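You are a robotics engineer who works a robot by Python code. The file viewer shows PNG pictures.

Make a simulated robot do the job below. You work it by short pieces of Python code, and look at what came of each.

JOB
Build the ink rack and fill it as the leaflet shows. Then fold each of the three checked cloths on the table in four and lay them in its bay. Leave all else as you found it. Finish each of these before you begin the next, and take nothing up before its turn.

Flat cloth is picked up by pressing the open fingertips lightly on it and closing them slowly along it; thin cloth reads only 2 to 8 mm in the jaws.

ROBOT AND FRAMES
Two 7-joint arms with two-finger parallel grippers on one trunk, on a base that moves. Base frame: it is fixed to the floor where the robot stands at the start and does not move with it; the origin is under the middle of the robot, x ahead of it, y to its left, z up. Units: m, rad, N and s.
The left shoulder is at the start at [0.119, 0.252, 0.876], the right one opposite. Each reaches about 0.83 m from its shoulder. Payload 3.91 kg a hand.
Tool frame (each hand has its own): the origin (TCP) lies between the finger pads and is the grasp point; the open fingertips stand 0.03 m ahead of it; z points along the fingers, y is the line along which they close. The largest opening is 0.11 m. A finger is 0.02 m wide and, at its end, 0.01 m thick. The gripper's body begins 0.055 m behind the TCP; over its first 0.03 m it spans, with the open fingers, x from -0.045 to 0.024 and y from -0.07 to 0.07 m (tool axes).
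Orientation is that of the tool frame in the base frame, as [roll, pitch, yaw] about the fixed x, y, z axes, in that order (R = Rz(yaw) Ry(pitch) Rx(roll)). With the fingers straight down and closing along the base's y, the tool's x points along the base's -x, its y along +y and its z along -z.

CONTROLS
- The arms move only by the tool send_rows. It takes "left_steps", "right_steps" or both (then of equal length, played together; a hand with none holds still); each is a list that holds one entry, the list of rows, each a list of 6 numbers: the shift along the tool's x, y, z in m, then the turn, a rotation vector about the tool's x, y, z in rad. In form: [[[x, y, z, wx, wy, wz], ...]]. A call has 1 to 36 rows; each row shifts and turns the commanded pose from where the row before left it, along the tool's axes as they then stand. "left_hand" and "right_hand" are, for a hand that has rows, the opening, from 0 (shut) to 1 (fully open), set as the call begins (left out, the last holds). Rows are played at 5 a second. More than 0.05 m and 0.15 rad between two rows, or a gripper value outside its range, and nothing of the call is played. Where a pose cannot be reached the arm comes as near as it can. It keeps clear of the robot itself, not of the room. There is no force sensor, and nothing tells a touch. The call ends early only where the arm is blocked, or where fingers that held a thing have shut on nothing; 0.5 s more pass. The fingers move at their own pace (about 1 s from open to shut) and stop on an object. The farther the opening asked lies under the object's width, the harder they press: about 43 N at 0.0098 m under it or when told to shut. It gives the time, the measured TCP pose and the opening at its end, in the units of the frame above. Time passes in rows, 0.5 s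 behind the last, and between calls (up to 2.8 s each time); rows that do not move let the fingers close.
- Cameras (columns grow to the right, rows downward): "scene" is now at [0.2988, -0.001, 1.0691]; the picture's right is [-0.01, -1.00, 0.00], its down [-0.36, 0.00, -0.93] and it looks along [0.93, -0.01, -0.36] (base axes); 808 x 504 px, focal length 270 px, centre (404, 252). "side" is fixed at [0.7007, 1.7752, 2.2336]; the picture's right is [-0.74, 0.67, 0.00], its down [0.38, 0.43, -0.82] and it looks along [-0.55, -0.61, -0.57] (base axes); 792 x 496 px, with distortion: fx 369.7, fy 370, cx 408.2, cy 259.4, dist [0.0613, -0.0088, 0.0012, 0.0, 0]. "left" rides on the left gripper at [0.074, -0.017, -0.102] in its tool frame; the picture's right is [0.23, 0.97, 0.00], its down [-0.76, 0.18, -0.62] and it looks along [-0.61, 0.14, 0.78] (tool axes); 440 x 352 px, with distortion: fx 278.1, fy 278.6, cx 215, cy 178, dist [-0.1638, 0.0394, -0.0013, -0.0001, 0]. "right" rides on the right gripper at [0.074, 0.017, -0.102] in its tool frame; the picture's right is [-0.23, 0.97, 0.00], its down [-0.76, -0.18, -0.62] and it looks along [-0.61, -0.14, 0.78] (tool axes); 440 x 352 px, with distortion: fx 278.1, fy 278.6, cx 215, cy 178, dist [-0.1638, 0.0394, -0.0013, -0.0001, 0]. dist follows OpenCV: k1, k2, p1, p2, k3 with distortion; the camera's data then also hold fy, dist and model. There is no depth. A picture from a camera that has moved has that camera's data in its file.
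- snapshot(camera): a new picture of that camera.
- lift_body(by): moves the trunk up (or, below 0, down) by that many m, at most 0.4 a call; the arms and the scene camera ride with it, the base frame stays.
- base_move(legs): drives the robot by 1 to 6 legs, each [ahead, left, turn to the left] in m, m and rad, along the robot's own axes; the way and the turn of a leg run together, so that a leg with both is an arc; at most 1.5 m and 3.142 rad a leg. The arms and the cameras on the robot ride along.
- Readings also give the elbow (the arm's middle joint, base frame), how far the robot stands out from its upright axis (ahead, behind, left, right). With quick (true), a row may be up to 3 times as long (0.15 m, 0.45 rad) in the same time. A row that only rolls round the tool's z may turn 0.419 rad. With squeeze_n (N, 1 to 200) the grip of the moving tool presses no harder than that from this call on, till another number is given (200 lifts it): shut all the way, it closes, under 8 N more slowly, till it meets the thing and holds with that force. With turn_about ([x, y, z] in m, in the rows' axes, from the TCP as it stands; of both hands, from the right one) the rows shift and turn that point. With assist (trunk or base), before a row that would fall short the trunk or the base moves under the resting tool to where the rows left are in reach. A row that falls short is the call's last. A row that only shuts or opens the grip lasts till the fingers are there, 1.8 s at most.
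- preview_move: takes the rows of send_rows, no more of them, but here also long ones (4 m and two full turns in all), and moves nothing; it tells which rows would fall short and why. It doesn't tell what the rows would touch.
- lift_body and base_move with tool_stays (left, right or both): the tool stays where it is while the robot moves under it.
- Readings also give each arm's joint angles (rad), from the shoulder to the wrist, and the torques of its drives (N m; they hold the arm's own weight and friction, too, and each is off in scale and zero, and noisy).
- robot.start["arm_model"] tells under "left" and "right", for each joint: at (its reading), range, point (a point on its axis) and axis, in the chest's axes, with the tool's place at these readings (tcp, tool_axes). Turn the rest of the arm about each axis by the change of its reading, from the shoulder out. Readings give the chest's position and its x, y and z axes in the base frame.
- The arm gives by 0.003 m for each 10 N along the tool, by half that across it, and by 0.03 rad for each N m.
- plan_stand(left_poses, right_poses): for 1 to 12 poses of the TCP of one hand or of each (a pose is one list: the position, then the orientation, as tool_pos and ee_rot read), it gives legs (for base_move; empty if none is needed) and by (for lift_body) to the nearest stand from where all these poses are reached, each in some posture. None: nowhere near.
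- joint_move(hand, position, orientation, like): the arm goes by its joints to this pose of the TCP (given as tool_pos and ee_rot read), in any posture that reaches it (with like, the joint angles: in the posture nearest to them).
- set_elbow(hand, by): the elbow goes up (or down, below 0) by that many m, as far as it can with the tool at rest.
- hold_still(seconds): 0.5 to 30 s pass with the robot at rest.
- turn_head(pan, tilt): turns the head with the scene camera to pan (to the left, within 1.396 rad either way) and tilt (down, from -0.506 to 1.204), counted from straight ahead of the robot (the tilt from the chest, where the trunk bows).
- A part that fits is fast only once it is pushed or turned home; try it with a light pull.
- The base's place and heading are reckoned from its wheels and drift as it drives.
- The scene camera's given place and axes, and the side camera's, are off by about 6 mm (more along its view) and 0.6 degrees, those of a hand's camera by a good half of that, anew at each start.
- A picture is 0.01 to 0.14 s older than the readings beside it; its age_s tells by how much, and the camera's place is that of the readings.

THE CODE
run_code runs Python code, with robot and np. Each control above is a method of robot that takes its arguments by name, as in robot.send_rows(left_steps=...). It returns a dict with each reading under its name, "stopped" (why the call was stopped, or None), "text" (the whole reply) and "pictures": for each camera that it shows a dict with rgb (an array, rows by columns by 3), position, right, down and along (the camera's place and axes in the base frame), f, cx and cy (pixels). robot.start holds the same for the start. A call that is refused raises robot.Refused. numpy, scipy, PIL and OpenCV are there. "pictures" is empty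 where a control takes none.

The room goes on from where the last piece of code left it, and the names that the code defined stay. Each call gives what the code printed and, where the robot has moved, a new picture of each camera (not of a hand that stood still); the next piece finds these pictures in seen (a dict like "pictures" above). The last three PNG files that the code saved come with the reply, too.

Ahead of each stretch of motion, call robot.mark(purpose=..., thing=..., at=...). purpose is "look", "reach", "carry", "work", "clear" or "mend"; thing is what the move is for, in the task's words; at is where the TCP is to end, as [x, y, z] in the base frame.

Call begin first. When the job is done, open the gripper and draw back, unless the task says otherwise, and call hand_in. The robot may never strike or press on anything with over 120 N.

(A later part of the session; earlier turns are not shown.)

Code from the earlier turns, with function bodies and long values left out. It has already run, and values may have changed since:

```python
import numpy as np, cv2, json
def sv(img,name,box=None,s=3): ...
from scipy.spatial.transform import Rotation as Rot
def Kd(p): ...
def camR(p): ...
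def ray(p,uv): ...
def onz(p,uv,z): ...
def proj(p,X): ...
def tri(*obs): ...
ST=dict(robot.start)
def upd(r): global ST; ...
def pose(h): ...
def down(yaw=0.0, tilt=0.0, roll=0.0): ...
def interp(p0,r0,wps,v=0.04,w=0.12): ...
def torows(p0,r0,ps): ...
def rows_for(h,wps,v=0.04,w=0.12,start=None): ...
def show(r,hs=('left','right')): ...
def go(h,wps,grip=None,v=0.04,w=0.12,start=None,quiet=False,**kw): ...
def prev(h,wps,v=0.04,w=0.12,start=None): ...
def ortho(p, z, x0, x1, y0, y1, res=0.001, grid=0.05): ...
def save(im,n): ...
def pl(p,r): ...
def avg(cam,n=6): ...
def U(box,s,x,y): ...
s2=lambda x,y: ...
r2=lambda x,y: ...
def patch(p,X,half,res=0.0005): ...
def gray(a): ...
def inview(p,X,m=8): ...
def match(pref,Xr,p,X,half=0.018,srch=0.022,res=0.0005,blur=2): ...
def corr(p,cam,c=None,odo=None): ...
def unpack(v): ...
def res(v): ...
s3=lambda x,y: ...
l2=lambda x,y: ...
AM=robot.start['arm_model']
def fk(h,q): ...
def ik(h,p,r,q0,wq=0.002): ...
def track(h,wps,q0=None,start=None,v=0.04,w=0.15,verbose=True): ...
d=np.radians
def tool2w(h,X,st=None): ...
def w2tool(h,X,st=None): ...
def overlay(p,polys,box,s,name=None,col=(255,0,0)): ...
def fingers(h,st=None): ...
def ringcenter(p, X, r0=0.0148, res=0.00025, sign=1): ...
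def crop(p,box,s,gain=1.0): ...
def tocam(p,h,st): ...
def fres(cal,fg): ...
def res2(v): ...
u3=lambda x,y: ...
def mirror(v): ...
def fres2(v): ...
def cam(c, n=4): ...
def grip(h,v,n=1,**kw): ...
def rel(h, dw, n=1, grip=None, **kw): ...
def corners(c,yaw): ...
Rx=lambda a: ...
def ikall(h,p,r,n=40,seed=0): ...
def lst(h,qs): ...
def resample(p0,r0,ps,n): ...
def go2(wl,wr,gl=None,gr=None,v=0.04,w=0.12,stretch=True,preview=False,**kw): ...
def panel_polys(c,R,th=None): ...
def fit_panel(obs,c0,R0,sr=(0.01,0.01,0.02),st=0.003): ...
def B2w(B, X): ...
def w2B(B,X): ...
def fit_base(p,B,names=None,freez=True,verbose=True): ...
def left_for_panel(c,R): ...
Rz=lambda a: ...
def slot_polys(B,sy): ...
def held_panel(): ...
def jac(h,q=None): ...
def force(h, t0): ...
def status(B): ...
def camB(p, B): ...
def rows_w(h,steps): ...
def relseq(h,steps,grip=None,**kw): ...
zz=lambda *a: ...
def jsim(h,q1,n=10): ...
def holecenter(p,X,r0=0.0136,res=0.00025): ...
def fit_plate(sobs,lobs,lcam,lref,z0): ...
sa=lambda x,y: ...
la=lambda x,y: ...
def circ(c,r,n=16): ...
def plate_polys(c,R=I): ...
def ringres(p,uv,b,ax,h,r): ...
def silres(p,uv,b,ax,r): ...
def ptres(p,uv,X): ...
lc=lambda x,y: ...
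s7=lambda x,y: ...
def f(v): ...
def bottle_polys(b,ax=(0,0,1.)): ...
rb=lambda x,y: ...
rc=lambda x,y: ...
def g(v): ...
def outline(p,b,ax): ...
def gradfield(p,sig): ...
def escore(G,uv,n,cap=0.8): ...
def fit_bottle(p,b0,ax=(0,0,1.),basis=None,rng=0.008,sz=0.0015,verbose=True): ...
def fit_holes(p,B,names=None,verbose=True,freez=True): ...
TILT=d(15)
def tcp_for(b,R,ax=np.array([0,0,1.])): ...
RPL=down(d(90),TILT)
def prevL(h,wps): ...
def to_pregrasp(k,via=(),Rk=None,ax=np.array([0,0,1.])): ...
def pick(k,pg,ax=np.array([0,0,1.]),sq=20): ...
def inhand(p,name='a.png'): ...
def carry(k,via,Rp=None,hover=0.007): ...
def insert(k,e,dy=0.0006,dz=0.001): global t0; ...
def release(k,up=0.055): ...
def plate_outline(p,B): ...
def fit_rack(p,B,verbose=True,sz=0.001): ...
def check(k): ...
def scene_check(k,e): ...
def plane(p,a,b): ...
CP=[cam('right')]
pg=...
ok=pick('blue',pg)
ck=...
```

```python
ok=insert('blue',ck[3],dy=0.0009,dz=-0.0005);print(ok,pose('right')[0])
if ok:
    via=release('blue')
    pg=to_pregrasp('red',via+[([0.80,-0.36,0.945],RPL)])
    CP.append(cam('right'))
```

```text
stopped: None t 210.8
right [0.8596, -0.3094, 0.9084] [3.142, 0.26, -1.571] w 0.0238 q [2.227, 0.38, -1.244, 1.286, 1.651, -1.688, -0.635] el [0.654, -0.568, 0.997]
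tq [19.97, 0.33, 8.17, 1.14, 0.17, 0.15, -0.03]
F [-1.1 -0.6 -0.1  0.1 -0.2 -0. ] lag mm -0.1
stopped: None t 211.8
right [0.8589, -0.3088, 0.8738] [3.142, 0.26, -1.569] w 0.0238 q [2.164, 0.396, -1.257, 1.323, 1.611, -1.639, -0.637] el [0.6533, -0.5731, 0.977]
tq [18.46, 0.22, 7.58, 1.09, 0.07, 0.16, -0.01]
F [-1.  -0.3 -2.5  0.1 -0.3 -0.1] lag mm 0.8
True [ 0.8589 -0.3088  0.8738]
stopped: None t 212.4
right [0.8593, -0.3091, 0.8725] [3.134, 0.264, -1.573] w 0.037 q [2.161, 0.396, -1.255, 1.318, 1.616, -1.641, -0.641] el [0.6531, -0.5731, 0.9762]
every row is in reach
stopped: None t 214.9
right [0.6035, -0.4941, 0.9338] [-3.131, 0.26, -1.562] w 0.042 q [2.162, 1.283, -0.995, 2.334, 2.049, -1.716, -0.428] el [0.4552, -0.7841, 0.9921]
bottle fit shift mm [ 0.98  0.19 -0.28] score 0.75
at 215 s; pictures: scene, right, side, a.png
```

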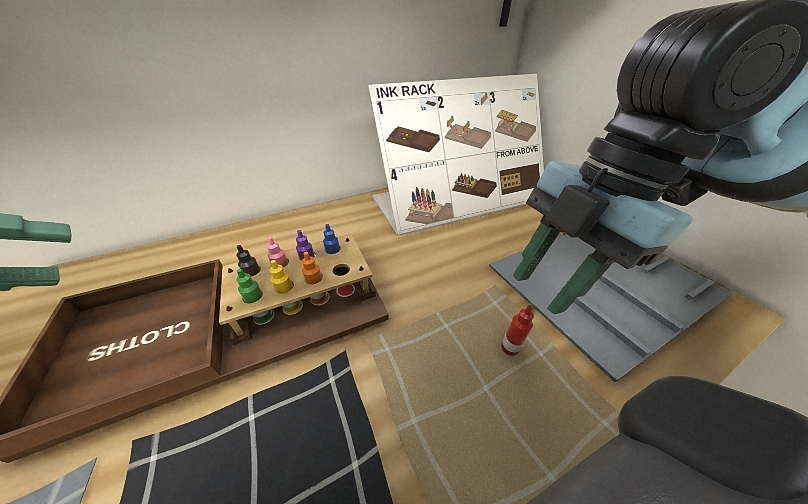

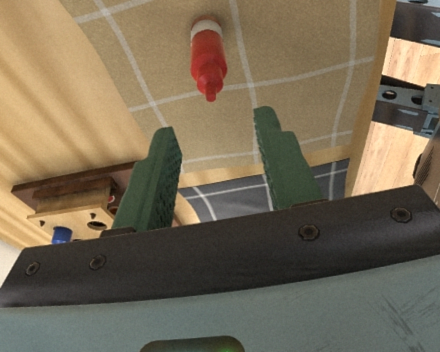

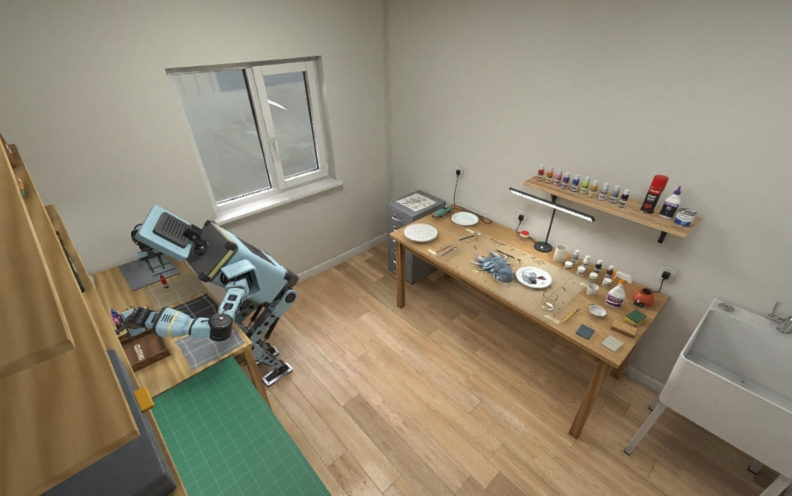

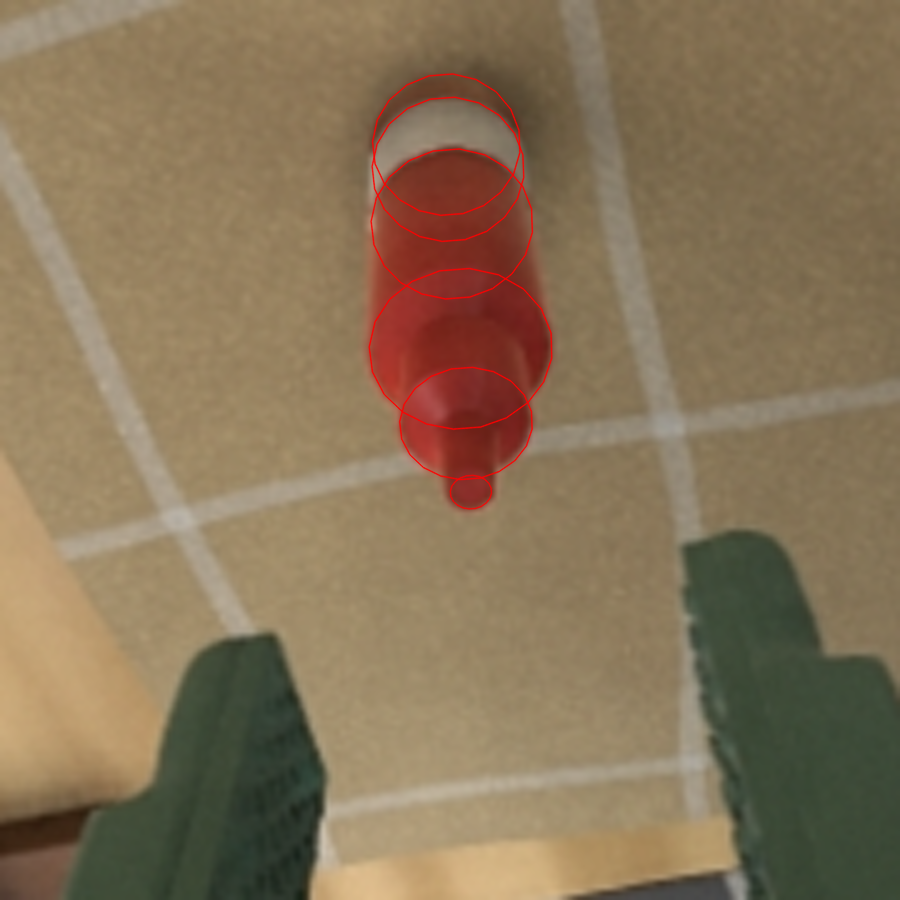

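```python
ok=pick('red',pg);print(ok)
if ok:
    p_,R_=pose('right')
    ck=carry('red',[(p_+[0,0,0.03],R_,0.02),(p_+[0.05,0.035,0.088],R_)])
    if ck: bs=scene_check('red',ck[3])
```

```text
stopped: None t 217.5
right [0.6045, -0.4945, 0.859] [3.138, 0.264, -1.572] w 0.0238 q [1.972, 1.354, -1.073, 2.409, 1.864, -1.553, -0.492] el [0.4339, -0.7908, 0.9732]
True
every row is in reach
stopped: None t 220.6
right [0.8043, -0.3102, 0.9236] [3.14, 0.26, -1.574] w 0.0238 q [2.213, 0.471, -1.197, 1.552, 1.688, -1.714, -0.452] el [0.6438, -0.597, 0.995]
in hand: shift mm [ 0.08  0.11 -0.53] tilt deg [ 0.11 -0.69] score 0.85 bottom in tool [0.0153 0.0004 0.0787]
rack [ 0.8321 -0.2397  0.7931] yaw -0.21 score 0.55 66
bottom vs hole mm [ 0.2 -0.5  4.5] axis deg [0.6 0.3]
scene: dy -0.4 mm, dz 2.6 mm, score 0.79 [ 0.8302 -0.2356  0.7954 -0.0077]
at 221 s; pictures: scene, right, side, a.png, b.png
```

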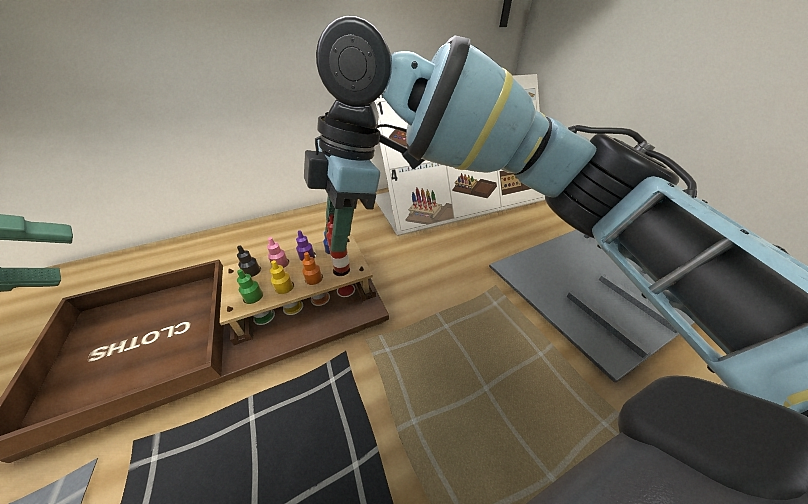

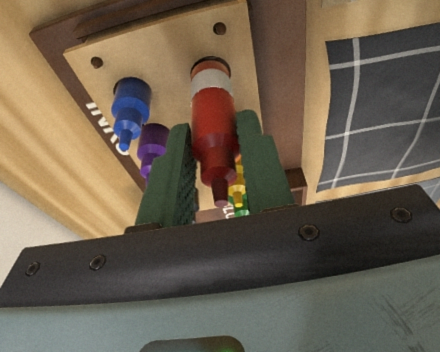

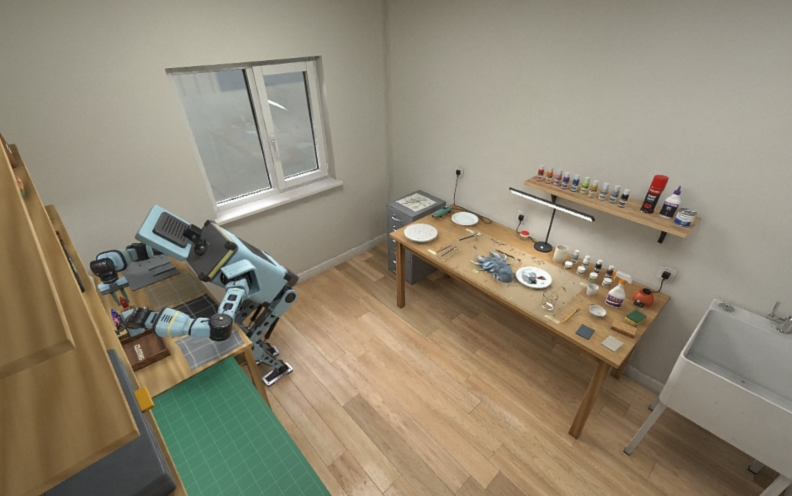

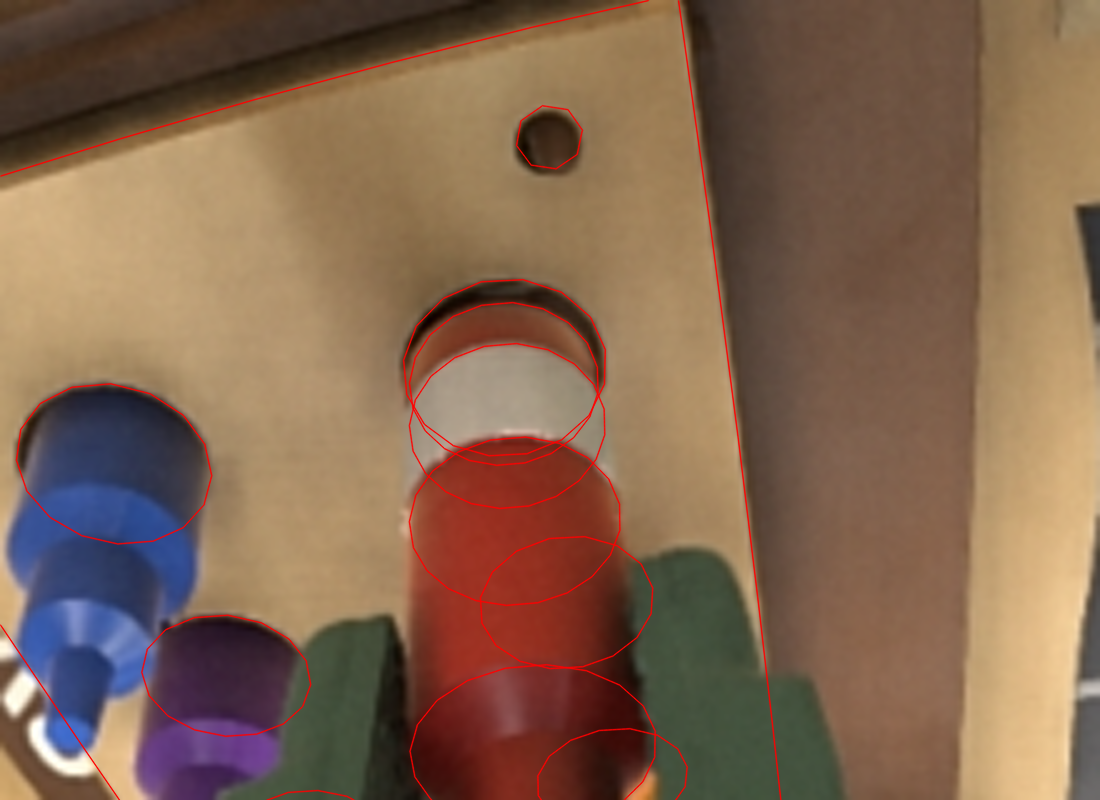

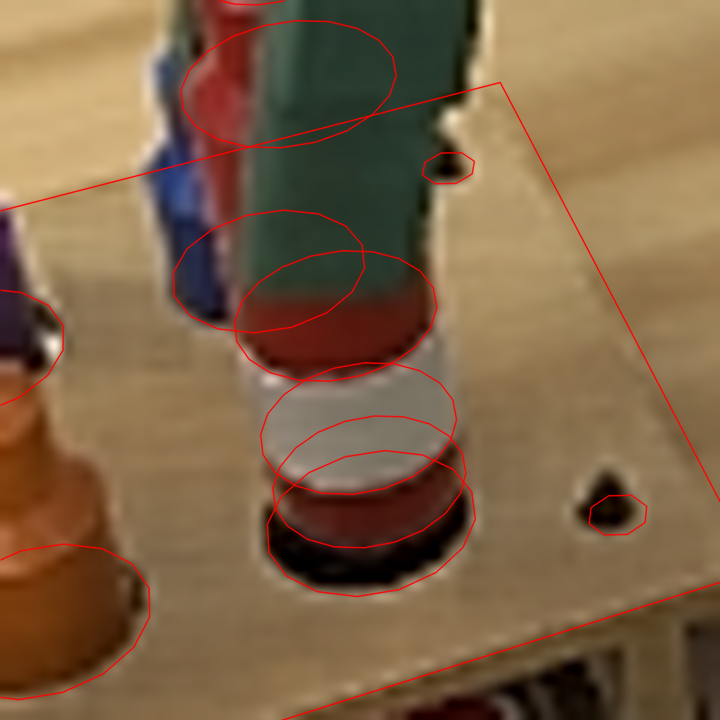

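```python
ok=insert('red',ck[3],dy=0.0010,dz=-0.0002);print(ok,pose('right')[0])
if ok:
    via=release('red',0.06)
    go('right',via)
    p=cam('right');CP.append(p)
    S=cam('scene',6);sv(S['rgb'],'a.png',(200,160,560,360),4)
    save(ortho(S,0.780,0.38,0.98,-0.70,0.35,0.001),'b.png')
```

```text
stopped: None t 221.8
right [0.804, -0.3093, 0.9089] [3.14, 0.26, -1.574] w 0.0238 q [2.187, 0.478, -1.204, 1.569, 1.669, -1.695, -0.452] el [0.643, -0.599, 0.9861]
tq [18.4, 0.15, 8.43, 0.67, 0.09, 0.22, -0.02]
F [-2.6 -0.3 -1.6  0.2 -0.6 -0.2] lag mm 0.6
stopped: None t 222.9
right [0.804, -0.3091, 0.8732] [3.14, 0.26, -1.572] w 0.0238 q [2.138, 0.499, -1.248, 1.6, 1.634, -1.63, -0.459] el [0.6409, -0.605, 0.9709]
tq [18.39, 0.31, 8.72, 0.88, 0.13, 0.18, -0.03]
F [-3.5 -0.9 -1.   0.2 -0.7 -0.2] lag mm 0.4
True [ 0.804  -0.3091  0.8732]
stopped: None t 223.5
right [0.8039, -0.3091, 0.8732] [3.14, 0.258, -1.572] w 0.0367 q [2.138, 0.499, -1.248, 1.6, 1.634, -1.63, -0.459] el [0.6409, -0.605, 0.9709]
stopped: None t 224.5
right [0.8039, -0.3094, 0.934] [3.14, 0.26, -1.575] w 0.0367 q [2.229, 0.464, -1.189, 1.538, 1.698, -1.73, -0.45] el [0.6449, -0.595, 1.0]
at 225 s; pictures: scene, right, side, a.png, b.png
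```

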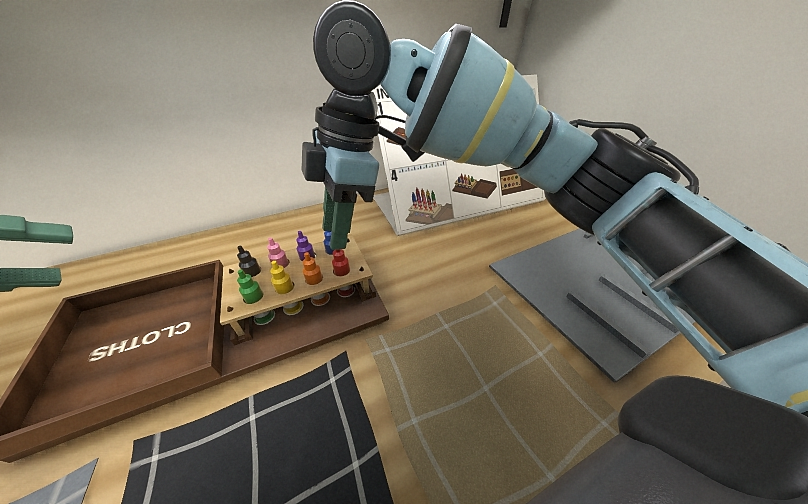

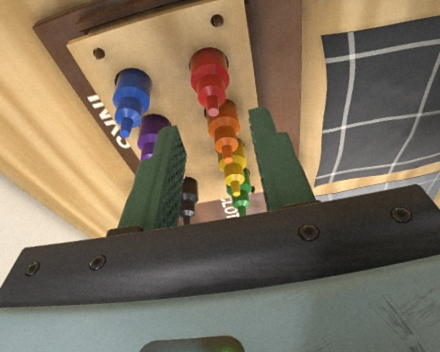

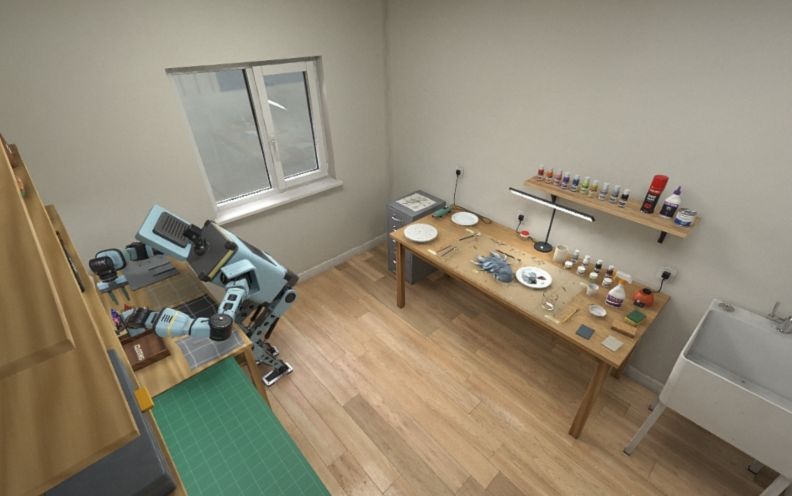

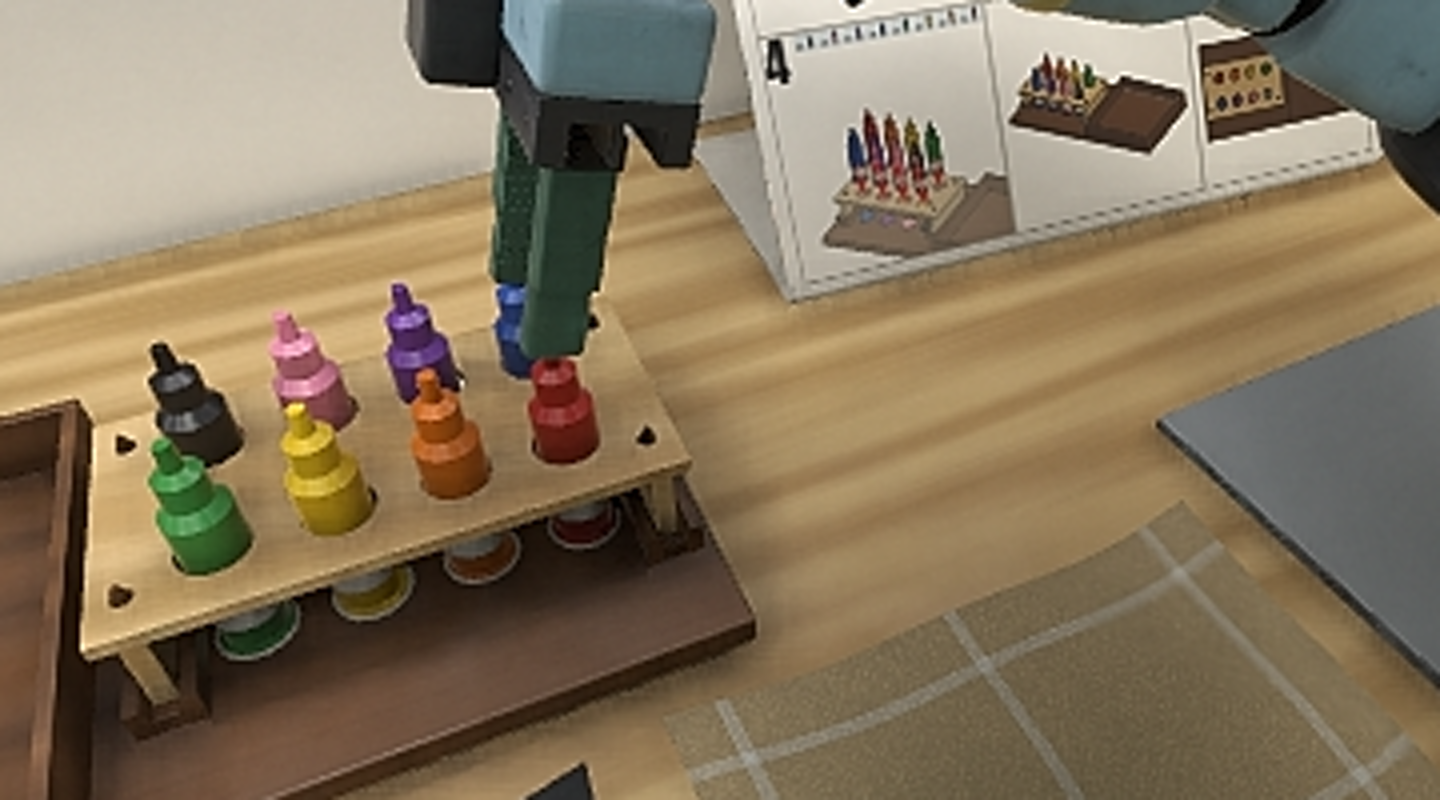

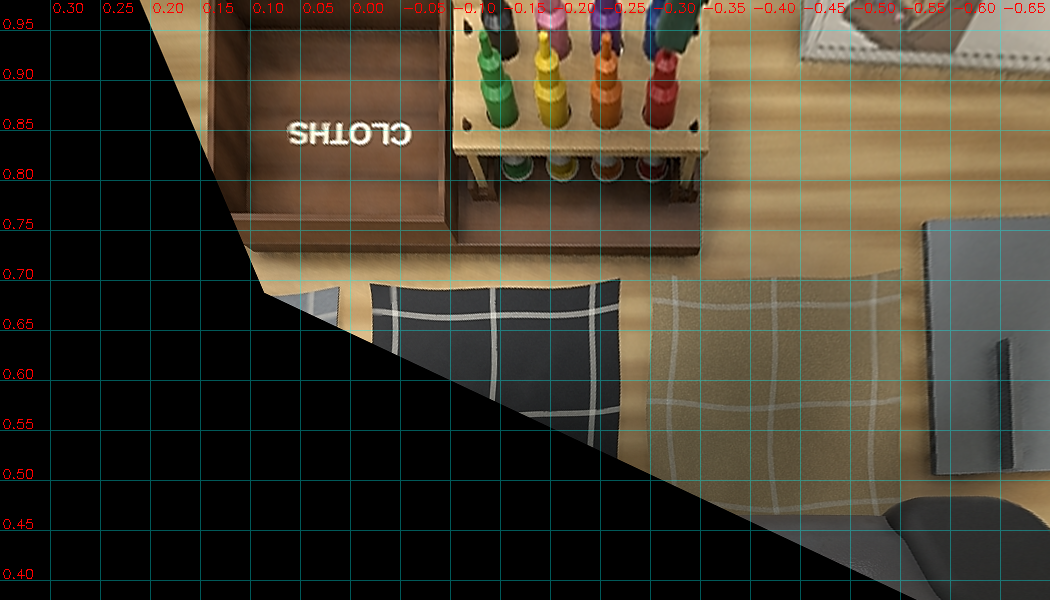

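```python
s0=robot.start['pictures']['scene']
sv(s0['rgb'],'a.png',(200,280,808,504),3)
ims=[ortho(CP[i],0.780,0.40,0.76,-0.60,-0.15,0.0006) for i in (0,1)]
save(np.hstack(ims),'b.png')
save(ortho(CP[2],0.780,0.40,0.80,-0.35,0.30,0.0006),'c.png')
print(robot.start['text'][:3000]); print({k:v for k,v in ST.items() if 'joint' not in k and k!='text' and k!='pictures'})
```

```text
time_s: 0.0
left_tool_pos: [0.4281, -0.0608, 1.0342]
left_ee_rot: [-3.142, 0.007, -3.133]
left_grip_width: 0.11
left_joint angles: [2.941, -0.049, -1.237, 1.211, -1.037, 2.014, -1.641]
left_joint torques: [14.84, 4.43, 6.92, -3.14, 0.06, 0.01, -0.02]
left_elbow: [0.3809, 0.2072, 1.079]
right_tool_pos: [0.3221, -0.4755, 1.0579]
right_ee_rot: [-3.136, 0.0, 3.138]
right_grip_width: 0.11
right_joint angles: [1.161, 2.318, 0.112, 1.651, 2.379, -2.012, 0.15]
right_joint torques: [2.59, 10.79, 5.21, -4.32, 0.06, -0.1, 0.0]
right_elbow: [0.053, -0.4941, 1.097]
trunk travel left (down, up): [-0.141, 0.373]
robot x, y, heading: [-0.0004, -0.0015, 0.001]
stands out: [0.48, 0.32, 0.31, 0.57]
chest position: [0.104, -0.0002, 0.8898]
chest axes: [[0.7374, 0.0, -0.6755], [0.0, 1.0, 0.0], [0.6755, 0.0, 0.7374]]
head pan, tilt: [-0.01, 0.367]
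{'stopped': None, 'time_s': 224.5, 'left_tool_pos': [0.8207, 0.0004, 0.9702], 'left_ee_rot': [2.239, -0.22, 0.267], 'left_grip_width': 0.0498, 'left_elbow': [0.517, 0.3099, 0.9927], 'right_tool_pos': [0.8039, -0.3094, 0.934], 'right_ee_rot': [3.14, 0.26, -1.575], 'right_grip_width': 0.0367, 'right_elbow': [0.6449, -0.595, 1.0], 'trunk travel left (down, up)': [-0.241, 0.273], 'robot x, y, heading': [0.2393, -0.2234, 0.004], 'stands out': [0.64, 0.32, 0.6, 0.45], 'chest position': [0.317, -0.2201, 0.9955], 'chest axes': [[0.8025, 0.0035, -0.5966], [-0.0044, 1.0, -0.0001], [0.5966, 0.0027, 0.8025]], 'head pan, tilt': [-0.452, 0.721], 'arm_model': {'left': {'at': [2.94018, -0.04957, -1.23691, 1.21178, -1.03638, 2.01428, -1.64131], 'range': [[-1.15192, 2.96706], [-0.40143, 2.56563], [-2.56563, 2.56563], [0.03491, 2.51327], [-2.86234, 2.86234], [-2.00713, 2.00713], [-3.00197, 3.00197]], 'point': [[0.02, 0.182, 0.0], [0.02, 0.252, 0.0], [0.0399, 0.247, 0.0977], [0.0766, 0.2072, 0.3263], [0.0621, 0.1272, 0.3891], [0.0122, -0.061, 0.4648], [0.0496, -0.061, 0.4245]], 'axis': [[0.0, -1.0, 0.0], [-0.9798, 0.0, 0.2], [-0.1997, 0.0496, -0.9786], [0.9224, -0.3273, -0.2049], [0.2392, 0.9009, -0.3622], [0.7307, 0.0786, 0.6781], [-0.6802, -0.0009, 0.733]], 'slides': [False, False, False, False, False, False, False], 'tcp': [0.1414, -0.0608, 0.3255], 'tool_axes': [[-0.733, -0.0081, -0.6802], [-0.0066, 1.0, -0.0049], [0.6802, 0.0009, -0.733]]}, 'right': {'at': [1.15995, 2.3171, 0.11118, 1.65108, 2.37871, -2.01167, 0.1494], 'range': [[-1.15192, 2.96706], [-0.40143, 2.56563], [-2.56563, 2.56563], [0.03491, 2.51327], [-2.86234, 2.86234], [-2.00713, 2.00713], [-3.00197, 3.00197]], 'point': [[0.02, -0.182, 0.0], [0.02, -0.252, 0.0], [-0.0421, -0.3253, 0.0271], [-0.1775, -0.4941, 0.1186], [-0.1588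, -0.5027, 0.2193], [-0.0813, -0.4747, 0.4112], [-0.0441, -0.4749, 0.3707]], 'axis': [[0.0, -1.0, 0.0], [-0.3994, 0.0, -0.9168], [-0.6225, -0.7341, 0.2712], [-0.7132, 0.6748, 0.1897], [0.3712, 0.134, 0.9188], [0.1046, -0.9893, 0.102], [0.6761, -0.0045, -0.7368]], 'slides': [False, False, False, False, False, False, False], 'tcp': [0.0472, -0.4755, 0.2712], 'tool_axes': [[-0.7368, 0.0029, -0.6761], [0.0052, 1.0, -0.0013], [0.6761, -0.0045, -0.7368]]}}}
at 225 s; pictures: a.png, b.png, c.png
```

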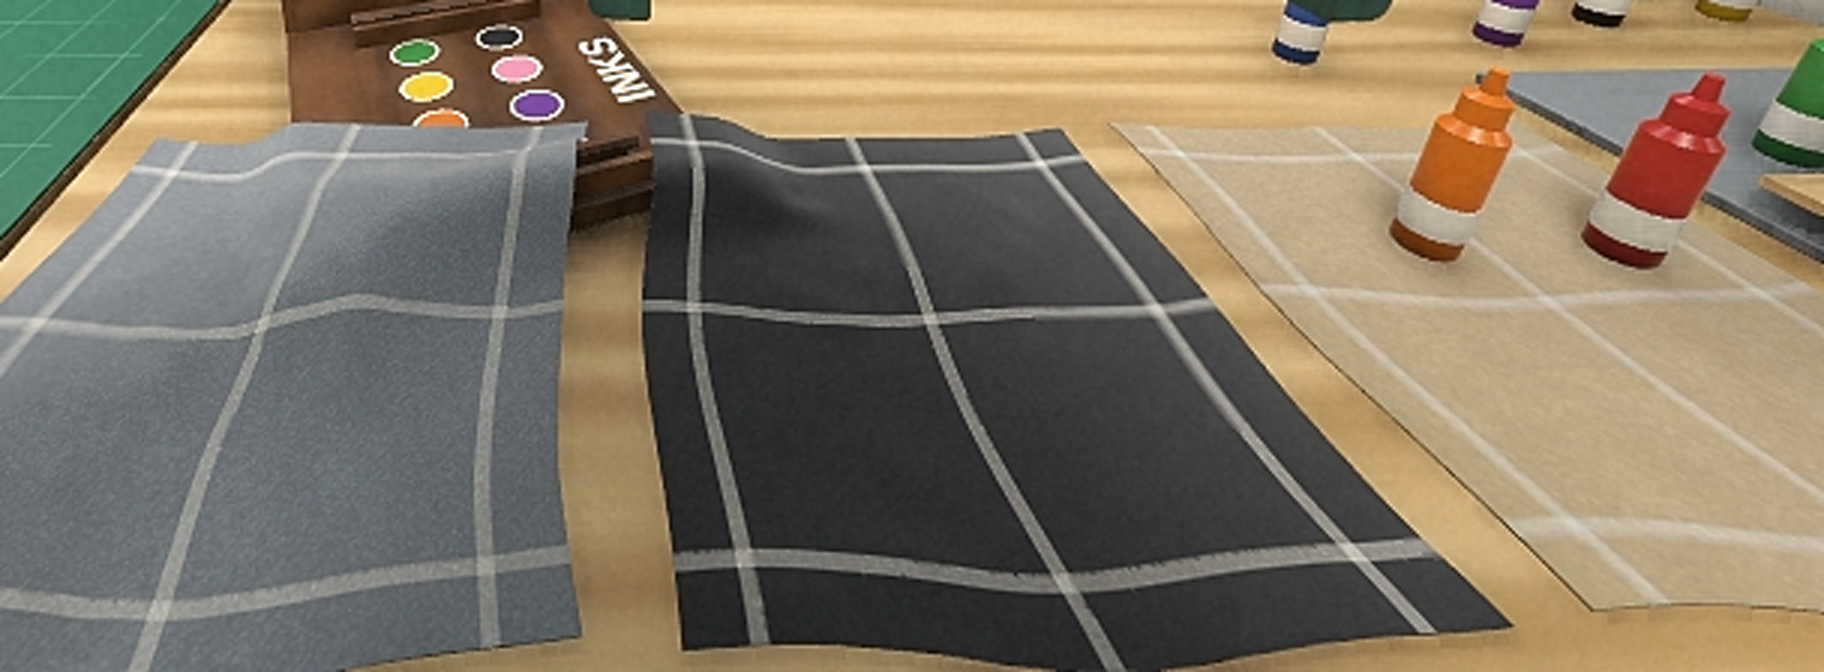

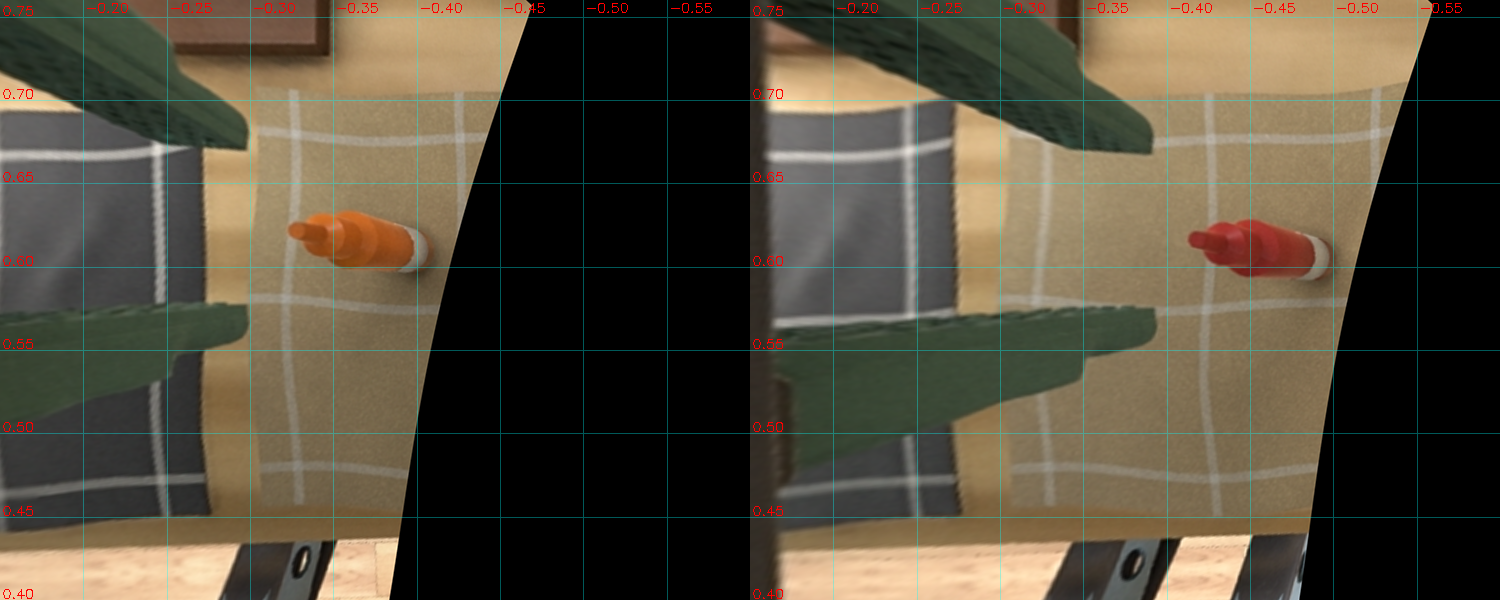

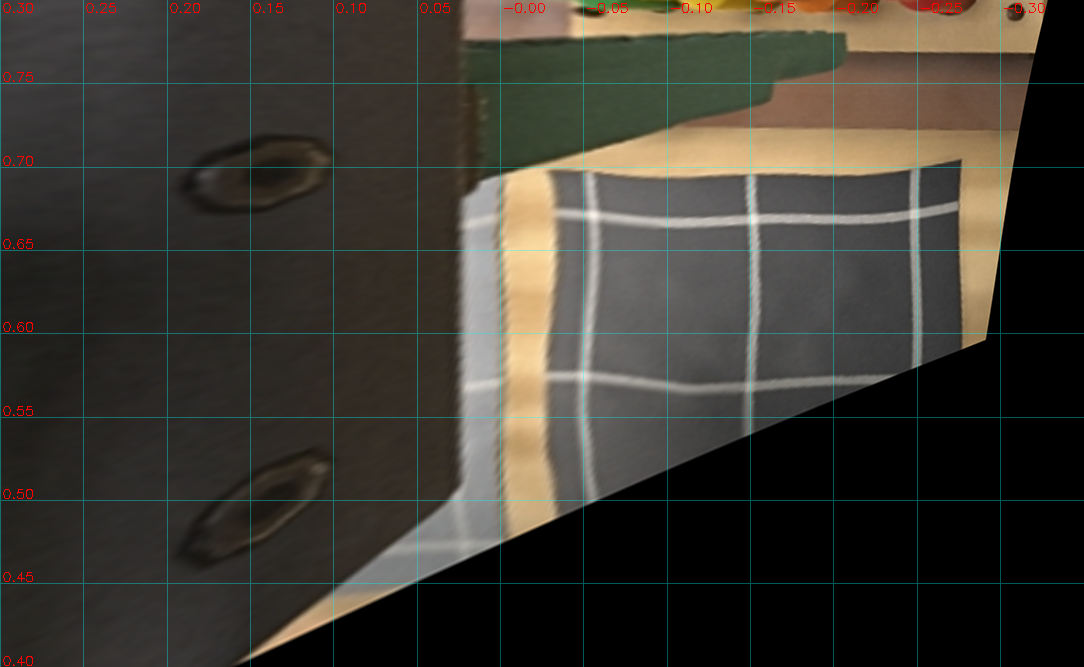

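```python
def hyp(bx,by,L):
    # chest for a base place and a trunk lift (from the two known heights)
    pit=d(42.5-59*L-20*L*(L-0.1));cx=0.104-0.26*L-0.2*L*(L-0.1)
    return {'chest position':[bx+cx,by,0.8898+1.05*L],'chest axes':[[np.cos(pit),0,-np.sin(pit)],[0,1,0],[np.sin(pit),0,np.cos(pit)]]}
def Ry(a): return Rot.from_euler('y',a)
def seq(h,ps,q0):
    lo,hi=np.array(AM[h]['range']).T;q=np.array(q0);out=[]
    for nm,p,r in ps:
        q,e,er=ik(h,np.array(p),r,q);pts=fk(h,q)[2]
        out.append('%s e%.3f m%.2f q%s el%s'%(nm,e+0.2*er,np.min(np.minimum(q-lo,hi-q)),np.round(q,1),np.round(pts[3],2)))
    return out
yc=-0.145
PL=[('pre',[0.75,yc+0.05,0.9],down(d(180),d(-15))),('f1',[0.68,yc,0.81],down(d(180),d(-10))),('f1up',[0.68,yc+0.06,0.92],down(d(180),d(-10))),('f1end',[0.68,yc-0.04,0.82],Rx(d(25))*down(d(180),d(-10))),
    ('mid',[0.62,yc+0.05,0.88],down(d(225),d(15))),('f2',[0.58,yc+0.055,0.81],down(d(270),d(25))),('bay0',[0.89,0.055,0.935],Ry(d(-15))*down(d(270),d(25))),('bay1',[0.78,0.055,0.84],Ry(d(-30))*down(d(270),d(25)))]
PR=[('pre',[0.65,yc-0.1,0.9],down(d(45),d(10))),('f1',[0.48,yc,0.81],down(0,d(0))),('f1up',[0.48,yc+0.06,0.92],down(0,d(0))),('f1end',[0.48,yc-0.04,0.82],Rx(d(25))*down(0,d(0))),
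    ('mid',[0.53,yc-0.05,0.88],down(d(45),d(10))),('f2',[0.58,yc-0.05,0.81],down(d(90),d(12))),('bay0',[0.89,-0.05,0.935],Ry(d(-15))*down(d(90),d(12))),('bay1',[0.78,-0.05,0.84],Ry(d(-30))*down(d(90),d(12)))]
keep={k:ST[k] for k in('chest position','chest axes')}
try:
    for bx,L in[(0.12,0.1),(0.16,0.2),(0.2,0.25),(0.24,0.3)]:
        ST.update(hyp(bx,yc,L));print('== base x',bx,'lift',L,np.round(ST['chest position'],3))
        for h,ps in(('left',PL),('right',PR)):
            print(h);print('\n'.join(seq(h,ps,ST[h+'_joint angles'])))
finally: ST.update(keep)
```

```text
== base x 0.12 lift 0.1 [ 0.198 -0.145  0.995]
left
pre e0.000 m0.48 q[ 2.5  0.3 -1.7  1.4 -1.5  1.5  1.1] el[0.53 0.16 1.07]
f1 e0.000 m0.60 q[ 2.4  0.2 -1.7  1.5 -1.6  1.4  1.3] el[0.54 0.14 1.03]
f1up e0.000 m0.44 q[ 2.5  0.4 -1.6  1.6 -1.4  1.6  1.2] el[0.52 0.2  1.08]
f1end e0.000 m0.22 q[ 2.4 -0.2 -1.9  1.1 -1.5  1.7  1.2] el[0.53 0.02 1.04]
mid e0.000 m0.52 q[ 2.4  0.4 -1.6  1.7 -1.1  1.5  2. ] el[0.52 0.22 1.05]
f2 e0.000 m0.07 q[ 2.3  0.7 -1.7  2.1 -1.4  1.   2.9] el[0.5  0.29 1.01]
bay0 e0.001 m0.27 q[ 2.4  0.2 -1.5  0.3 -1.2  1.5  1.6] el[0.54 0.14 1.04]
bay1 e0.000 m0.74 q[ 2.2  0.8 -1.5  1.6 -1.6  0.9  2.3] el[0.46 0.33 0.98]
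right
pre e0.000 m0.28 q[ 2.2  0.5 -1.3  1.8  1.6 -1.7  0.5] el[ 0.52 -0.54  0.99]
f1 e0.000 m0.27 q[ 2.1  0.2 -1.4  2.1  1.5 -1.7  1.9] el[ 0.54 -0.44  0.95]
f1up e0.000 m0.16 q[ 2.3  0.  -1.3  1.9  1.8 -1.9  1.9] el[ 0.55 -0.37  1.02]
f1end e0.000 m0.14 q[ 1.9  0.6 -1.2  2.4  1.4 -1.4  1.7] el[ 0.49 -0.56  0.9 ]
mid e0.000 m0.26 q[ 2.2  0.4 -1.2  2.2  1.6 -1.8  0.9] el[ 0.53 -0.51  0.98]
f2 e0.000 m0.42 q[ 2.   0.5 -1.3  2.   1.5 -1.6 -0.1] el[ 0.52 -0.53  0.93]
bay0 e0.071 m0.04 q[ 2.4 -0.4 -1.3  0.2  1.4 -1.3 -1. ] el[ 0.51 -0.25  1.04]
bay1 e0.000 m0.39 q[ 2.2 -0.  -1.5  1.2  1.1 -1.2 -0.4] el[ 0.55 -0.36  0.98]
== base x 0.16 lift 0.2 [ 0.208 -0.145  1.1  ]
left
pre e0.000 m0.68 q[ 2.2  0.3 -1.8  1.5 -1.7  1.3  1.2] el[0.55 0.17 1.12]
f1 e0.000 m0.59 q[ 2.1  0.2 -1.8  1.5 -1.8  1.3  1.4] el[0.56 0.14 1.08]
f1up e0.000 m0.59 q[ 2.3  0.4 -1.7  1.7 -1.6  1.4  1.3] el[0.54 0.2  1.14]
f1end e0.000 m0.20 q[ 2.1 -0.2 -1.9  1.1 -1.7  1.6  1.3] el[0.55 0.01 1.08]
mid e0.000 m0.65 q[ 2.1  0.4 -1.7  1.7 -1.3  1.4  2. ] el[0.54 0.22 1.09]
f2 e0.000 m0.06 q[ 1.9  0.7 -1.7  2.  -1.7  1.   2.9] el[0.5  0.29 1.02]
bay0 e0.000 m0.68 q[ 2.   0.4 -1.3  0.7 -1.4  1.3  1.8] el[0.54 0.2  1.08]
bay1 e0.000 m0.75 q[ 1.7  0.8 -1.4  1.6 -1.8  0.9  2.3] el[0.46 0.33 1.01]
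right
pre e0.000 m0.42 q[ 1.9  0.6 -1.3  1.9  1.4 -1.6  0.5] el[ 0.52 -0.55  1.04]
f1 e0.000 m0.21 q[ 1.6  0.2 -1.5  2.1  1.2 -1.8  1.8] el[ 0.52 -0.45  0.94]
f1up e0.000 m0.06 q[ 1.8 -0.  -1.3  2.   1.4 -1.9  1.9] el[ 0.55 -0.37  1.  ]
f1end e0.000 m0.16 q[ 1.4  0.6 -1.3  2.4  1.1 -1.4  1.6] el[ 0.46 -0.56  0.92]
mid e0.000 m0.28 q[ 1.8  0.5 -1.3  2.2  1.3 -1.7  0.9] el[ 0.52 -0.52  1.  ]
f2 e0.000 m0.53 q[ 1.7  0.5 -1.4  2.   1.3 -1.4 -0.1] el[ 0.51 -0.53  0.98]
bay0 e0.049 m0.03 q[ 2.1 -0.4 -1.3  0.2  1.4 -1.2 -1. ] el[ 0.52 -0.25  1.1 ]
bay1 e0.000 m0.40 q[ 1.9 -0.  -1.5  1.2  0.9 -1.2 -0.3] el[ 0.55 -0.37  1.01]
== base x 0.2 lift 0.25 [ 0.232 -0.145  1.152]
left
pre e0.000 m0.71 q[ 2.1  0.3 -1.8  1.6 -1.8  1.3  1.3] el[0.58 0.18 1.15]
f1 e0.000 m0.58 q[ 1.9  0.2 -1.9  1.6 -1.9  1.2  1.5] el[0.58 0.14 1.1 ]
f1up e0.000 m0.64 q[ 2.1  0.4 -1.8  1.8 -1.7  1.4  1.4] el[0.57 0.21 1.16]
f1end e0.000 m0.20 q[ 1.9 -0.2 -2.   1.2 -1.8  1.6  1.4] el[0.57 0.01 1.1 ]
mid e0.000 m0.70 q[ 1.9  0.5 -1.7  1.8 -1.5  1.3  2.1] el[0.56 0.23 1.11]
f2 e0.000 m0.04 q[ 1.6  0.7 -1.6  2.  -1.9  1.   3. ] el[0.51 0.29 1.03]
bay0 e0.000 m0.78 q[ 1.8  0.5 -1.3  0.9 -1.5  1.2  1.9] el[0.55 0.24 1.09]
bay1 e0.000 m0.73 q[ 1.5  0.8 -1.3  1.7 -2.   0.8  2.3] el[0.46 0.34 1.02]
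right
pre e0.000 m0.48 q[ 1.7  0.6 -1.4  2.   1.3 -1.5  0.6] el[ 0.53 -0.56  1.06]
f1 e0.000 m0.20 q[ 1.4  0.2 -1.5  2.1  1.  -1.8  1.8] el[ 0.51 -0.45  0.94]
f1up e0.000 m0.00 q[ 1.5 -0.  -1.3  2.   1.2 -2.   1.9] el[ 0.54 -0.36  0.99]
f1end e0.000 m0.17 q[ 1.2  0.6 -1.3  2.3  0.9 -1.4  1.5] el[ 0.45 -0.57  0.94]
mid e0.000 m0.23 q[ 1.6  0.5 -1.4  2.3  1.1 -1.7  0.9] el[ 0.53 -0.52  1.01]
f2 e0.000 m0.51 q[ 1.6  0.5 -1.5  2.   1.2 -1.4 -0.1] el[ 0.52 -0.54  1.01]
bay0 e0.027 m0.01 q[ 2.  -0.4 -1.3  0.2  1.3 -1.2 -1. ] el[ 0.55 -0.24  1.13]
bay1 e0.000 m0.41 q[ 1.7  0.  -1.5  1.3  0.8 -1.2 -0.3] el[ 0.56 -0.37  1.03]
== base x 0.24 lift 0.3 [ 0.254 -0.145  1.205]
left
pre e0.000 m0.72 q[ 1.9  0.3 -1.8  1.6 -1.9  1.2  1.4] el[0.6  0.18 1.17]
f1 e0.000 m0.58 q[ 1.8  0.2 -1.9  1.6 -2.   1.2  1.6] el[0.59 0.14 1.11]
f1up e0.000 m0.65 q[ 2.   0.4 -1.8  1.9 -1.9  1.3  1.5] el[0.59 0.21 1.18]
f1end e0.000 m0.19 q[ 1.8 -0.2 -2.   1.2 -1.9  1.6  1.5] el[0.58 0.01 1.11]
mid e0.000 m0.68 q[ 1.7  0.5 -1.7  1.8 -1.6  1.3  2.1] el[0.57 0.23 1.12]
f2 e0.000 m0.06 q[ 1.4  0.7 -1.6  2.  -2.1  1.   2.9] el[0.5  0.28 1.03]
bay0 e0.000 m0.83 q[ 1.6  0.5 -1.2  1.1 -1.6  1.2  1.9] el[0.56 0.25 1.11]
bay1 e0.000 m0.74 q[ 1.2  0.8 -1.2  1.7 -2.1  0.8  2.3] el[0.46 0.33 1.04]
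right
pre e0.000 m0.50 q[ 1.6  0.6 -1.4  2.   1.1 -1.5  0.6] el[ 0.54 -0.56  1.08]
f1 e0.000 m0.22 q[ 1.2  0.2 -1.5  2.1  0.8 -1.8  1.7] el[ 0.5  -0.45  0.96]
f1up e0.000 m0.00 q[ 1.3 -0.  -1.4  2.   1.  -2.   1.9] el[ 0.54 -0.37  0.99]
f1end e0.000 m0.22 q[ 1.   0.6 -1.4  2.3  0.8 -1.3  1.5] el[ 0.44 -0.57  0.97]
mid e0.000 m0.23 q[ 1.4  0.5 -1.5  2.3  0.9 -1.6  1. ] el[ 0.54 -0.52  1.04]
f2 e0.000 m0.53 q[ 1.5  0.5 -1.6  2.   1.  -1.3 -0.1] el[ 0.54 -0.54  1.04]
bay0 e0.010 m0.00 q[ 1.8 -0.4 -1.4  0.2  1.3 -1.1 -1. ] el[ 0.56 -0.24  1.15]
bay1 e0.000 m0.41 q[ 1.5  0.  -1.5  1.3  0.6 -1.1 -0.2] el[ 0.57 -0.37  1.04]
at 225 s; pictures: none, as the robot has not moved
```

```python
robot.mark(purpose='reach',thing='beige checked cloth',at=[0.48,-0.425,0.81])
r=upd(robot.lift_body(by=0.17,tool_stays='both'));show(r);print(r['text'][:200])
r=upd(robot.base_move(legs=[[-0.02,-0.167,0.0]]));show(r)
r=upd(robot.turn_head(pan=0.0,tilt=1.05))
print({k:ST[k] for k in('robot x, y, heading','chest position','chest axes','head pan, tilt','trunk travel left (down, up)')})
S=cam('scene',6);print(S['position'],S['along'])
save(ortho(S,0.780,0.38,0.98,-0.70,0.35,0.001),'a.png')
```

```text
stopped: None t 227.7
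left [0.8211, 0.0002, 0.9691] [2.239, -0.218, 0.267] w 0.0498 q [1.768, 1.019, -1.415, 1.682, -1.134, 0.749, 0.546] el [0.495, 0.2999, 1.1021]
right [0.8038, -0.3097, 0.9324] [3.14, 0.257, -1.571] w 0.0367 q [1.84, 0.475, -1.395, 1.475, 1.546, -1.435, -0.59] el [0.61, -0.597, 1.0969]
time_s: 227.7
left_tool_pos: [0.8211, 0.0002, 0.9691]
left_ee_rot: [2.239, -0.218, 0.267]
left_grip_width: 0.0498
left_joint angles: [1.768, 1.019, -1.415, 1.682, -1.134, 0.749, 0.546]
left_joint torq
stopped: None t 230.1
left [0.8027, -0.1643, 0.9704] [2.239, -0.22, 0.265] w 0.0498 q [1.77, 1.021, -1.415, 1.686, -1.136, 0.749, 0.548] el [0.478, 0.1368, 1.103]
right [0.7855, -0.4743, 0.9333] [3.14, 0.258, -1.572] w 0.0367 q [1.841, 0.475, -1.393, 1.477, 1.546, -1.435, -0.59] el [0.5908, -0.761, 1.098]
{'robot x, y, heading': [0.2227, -0.386, 0.004], 'chest position': [0.2668, -0.3844, 1.1566], 'chest axes': [[0.9008, 0.0026, -0.4342], [-0.0029, 1.0, 0.0], [0.4342, 0.0013, 0.9008]], 'head pan, tilt': [0.002, 1.051], 'trunk travel left (down, up)': [-0.41, 0.104]}
[ 0.4002 -0.3837  1.2963] [ 0.5021  0.0028 -0.8648]
at 231 s; pictures: scene, right, left, side, a.png
```

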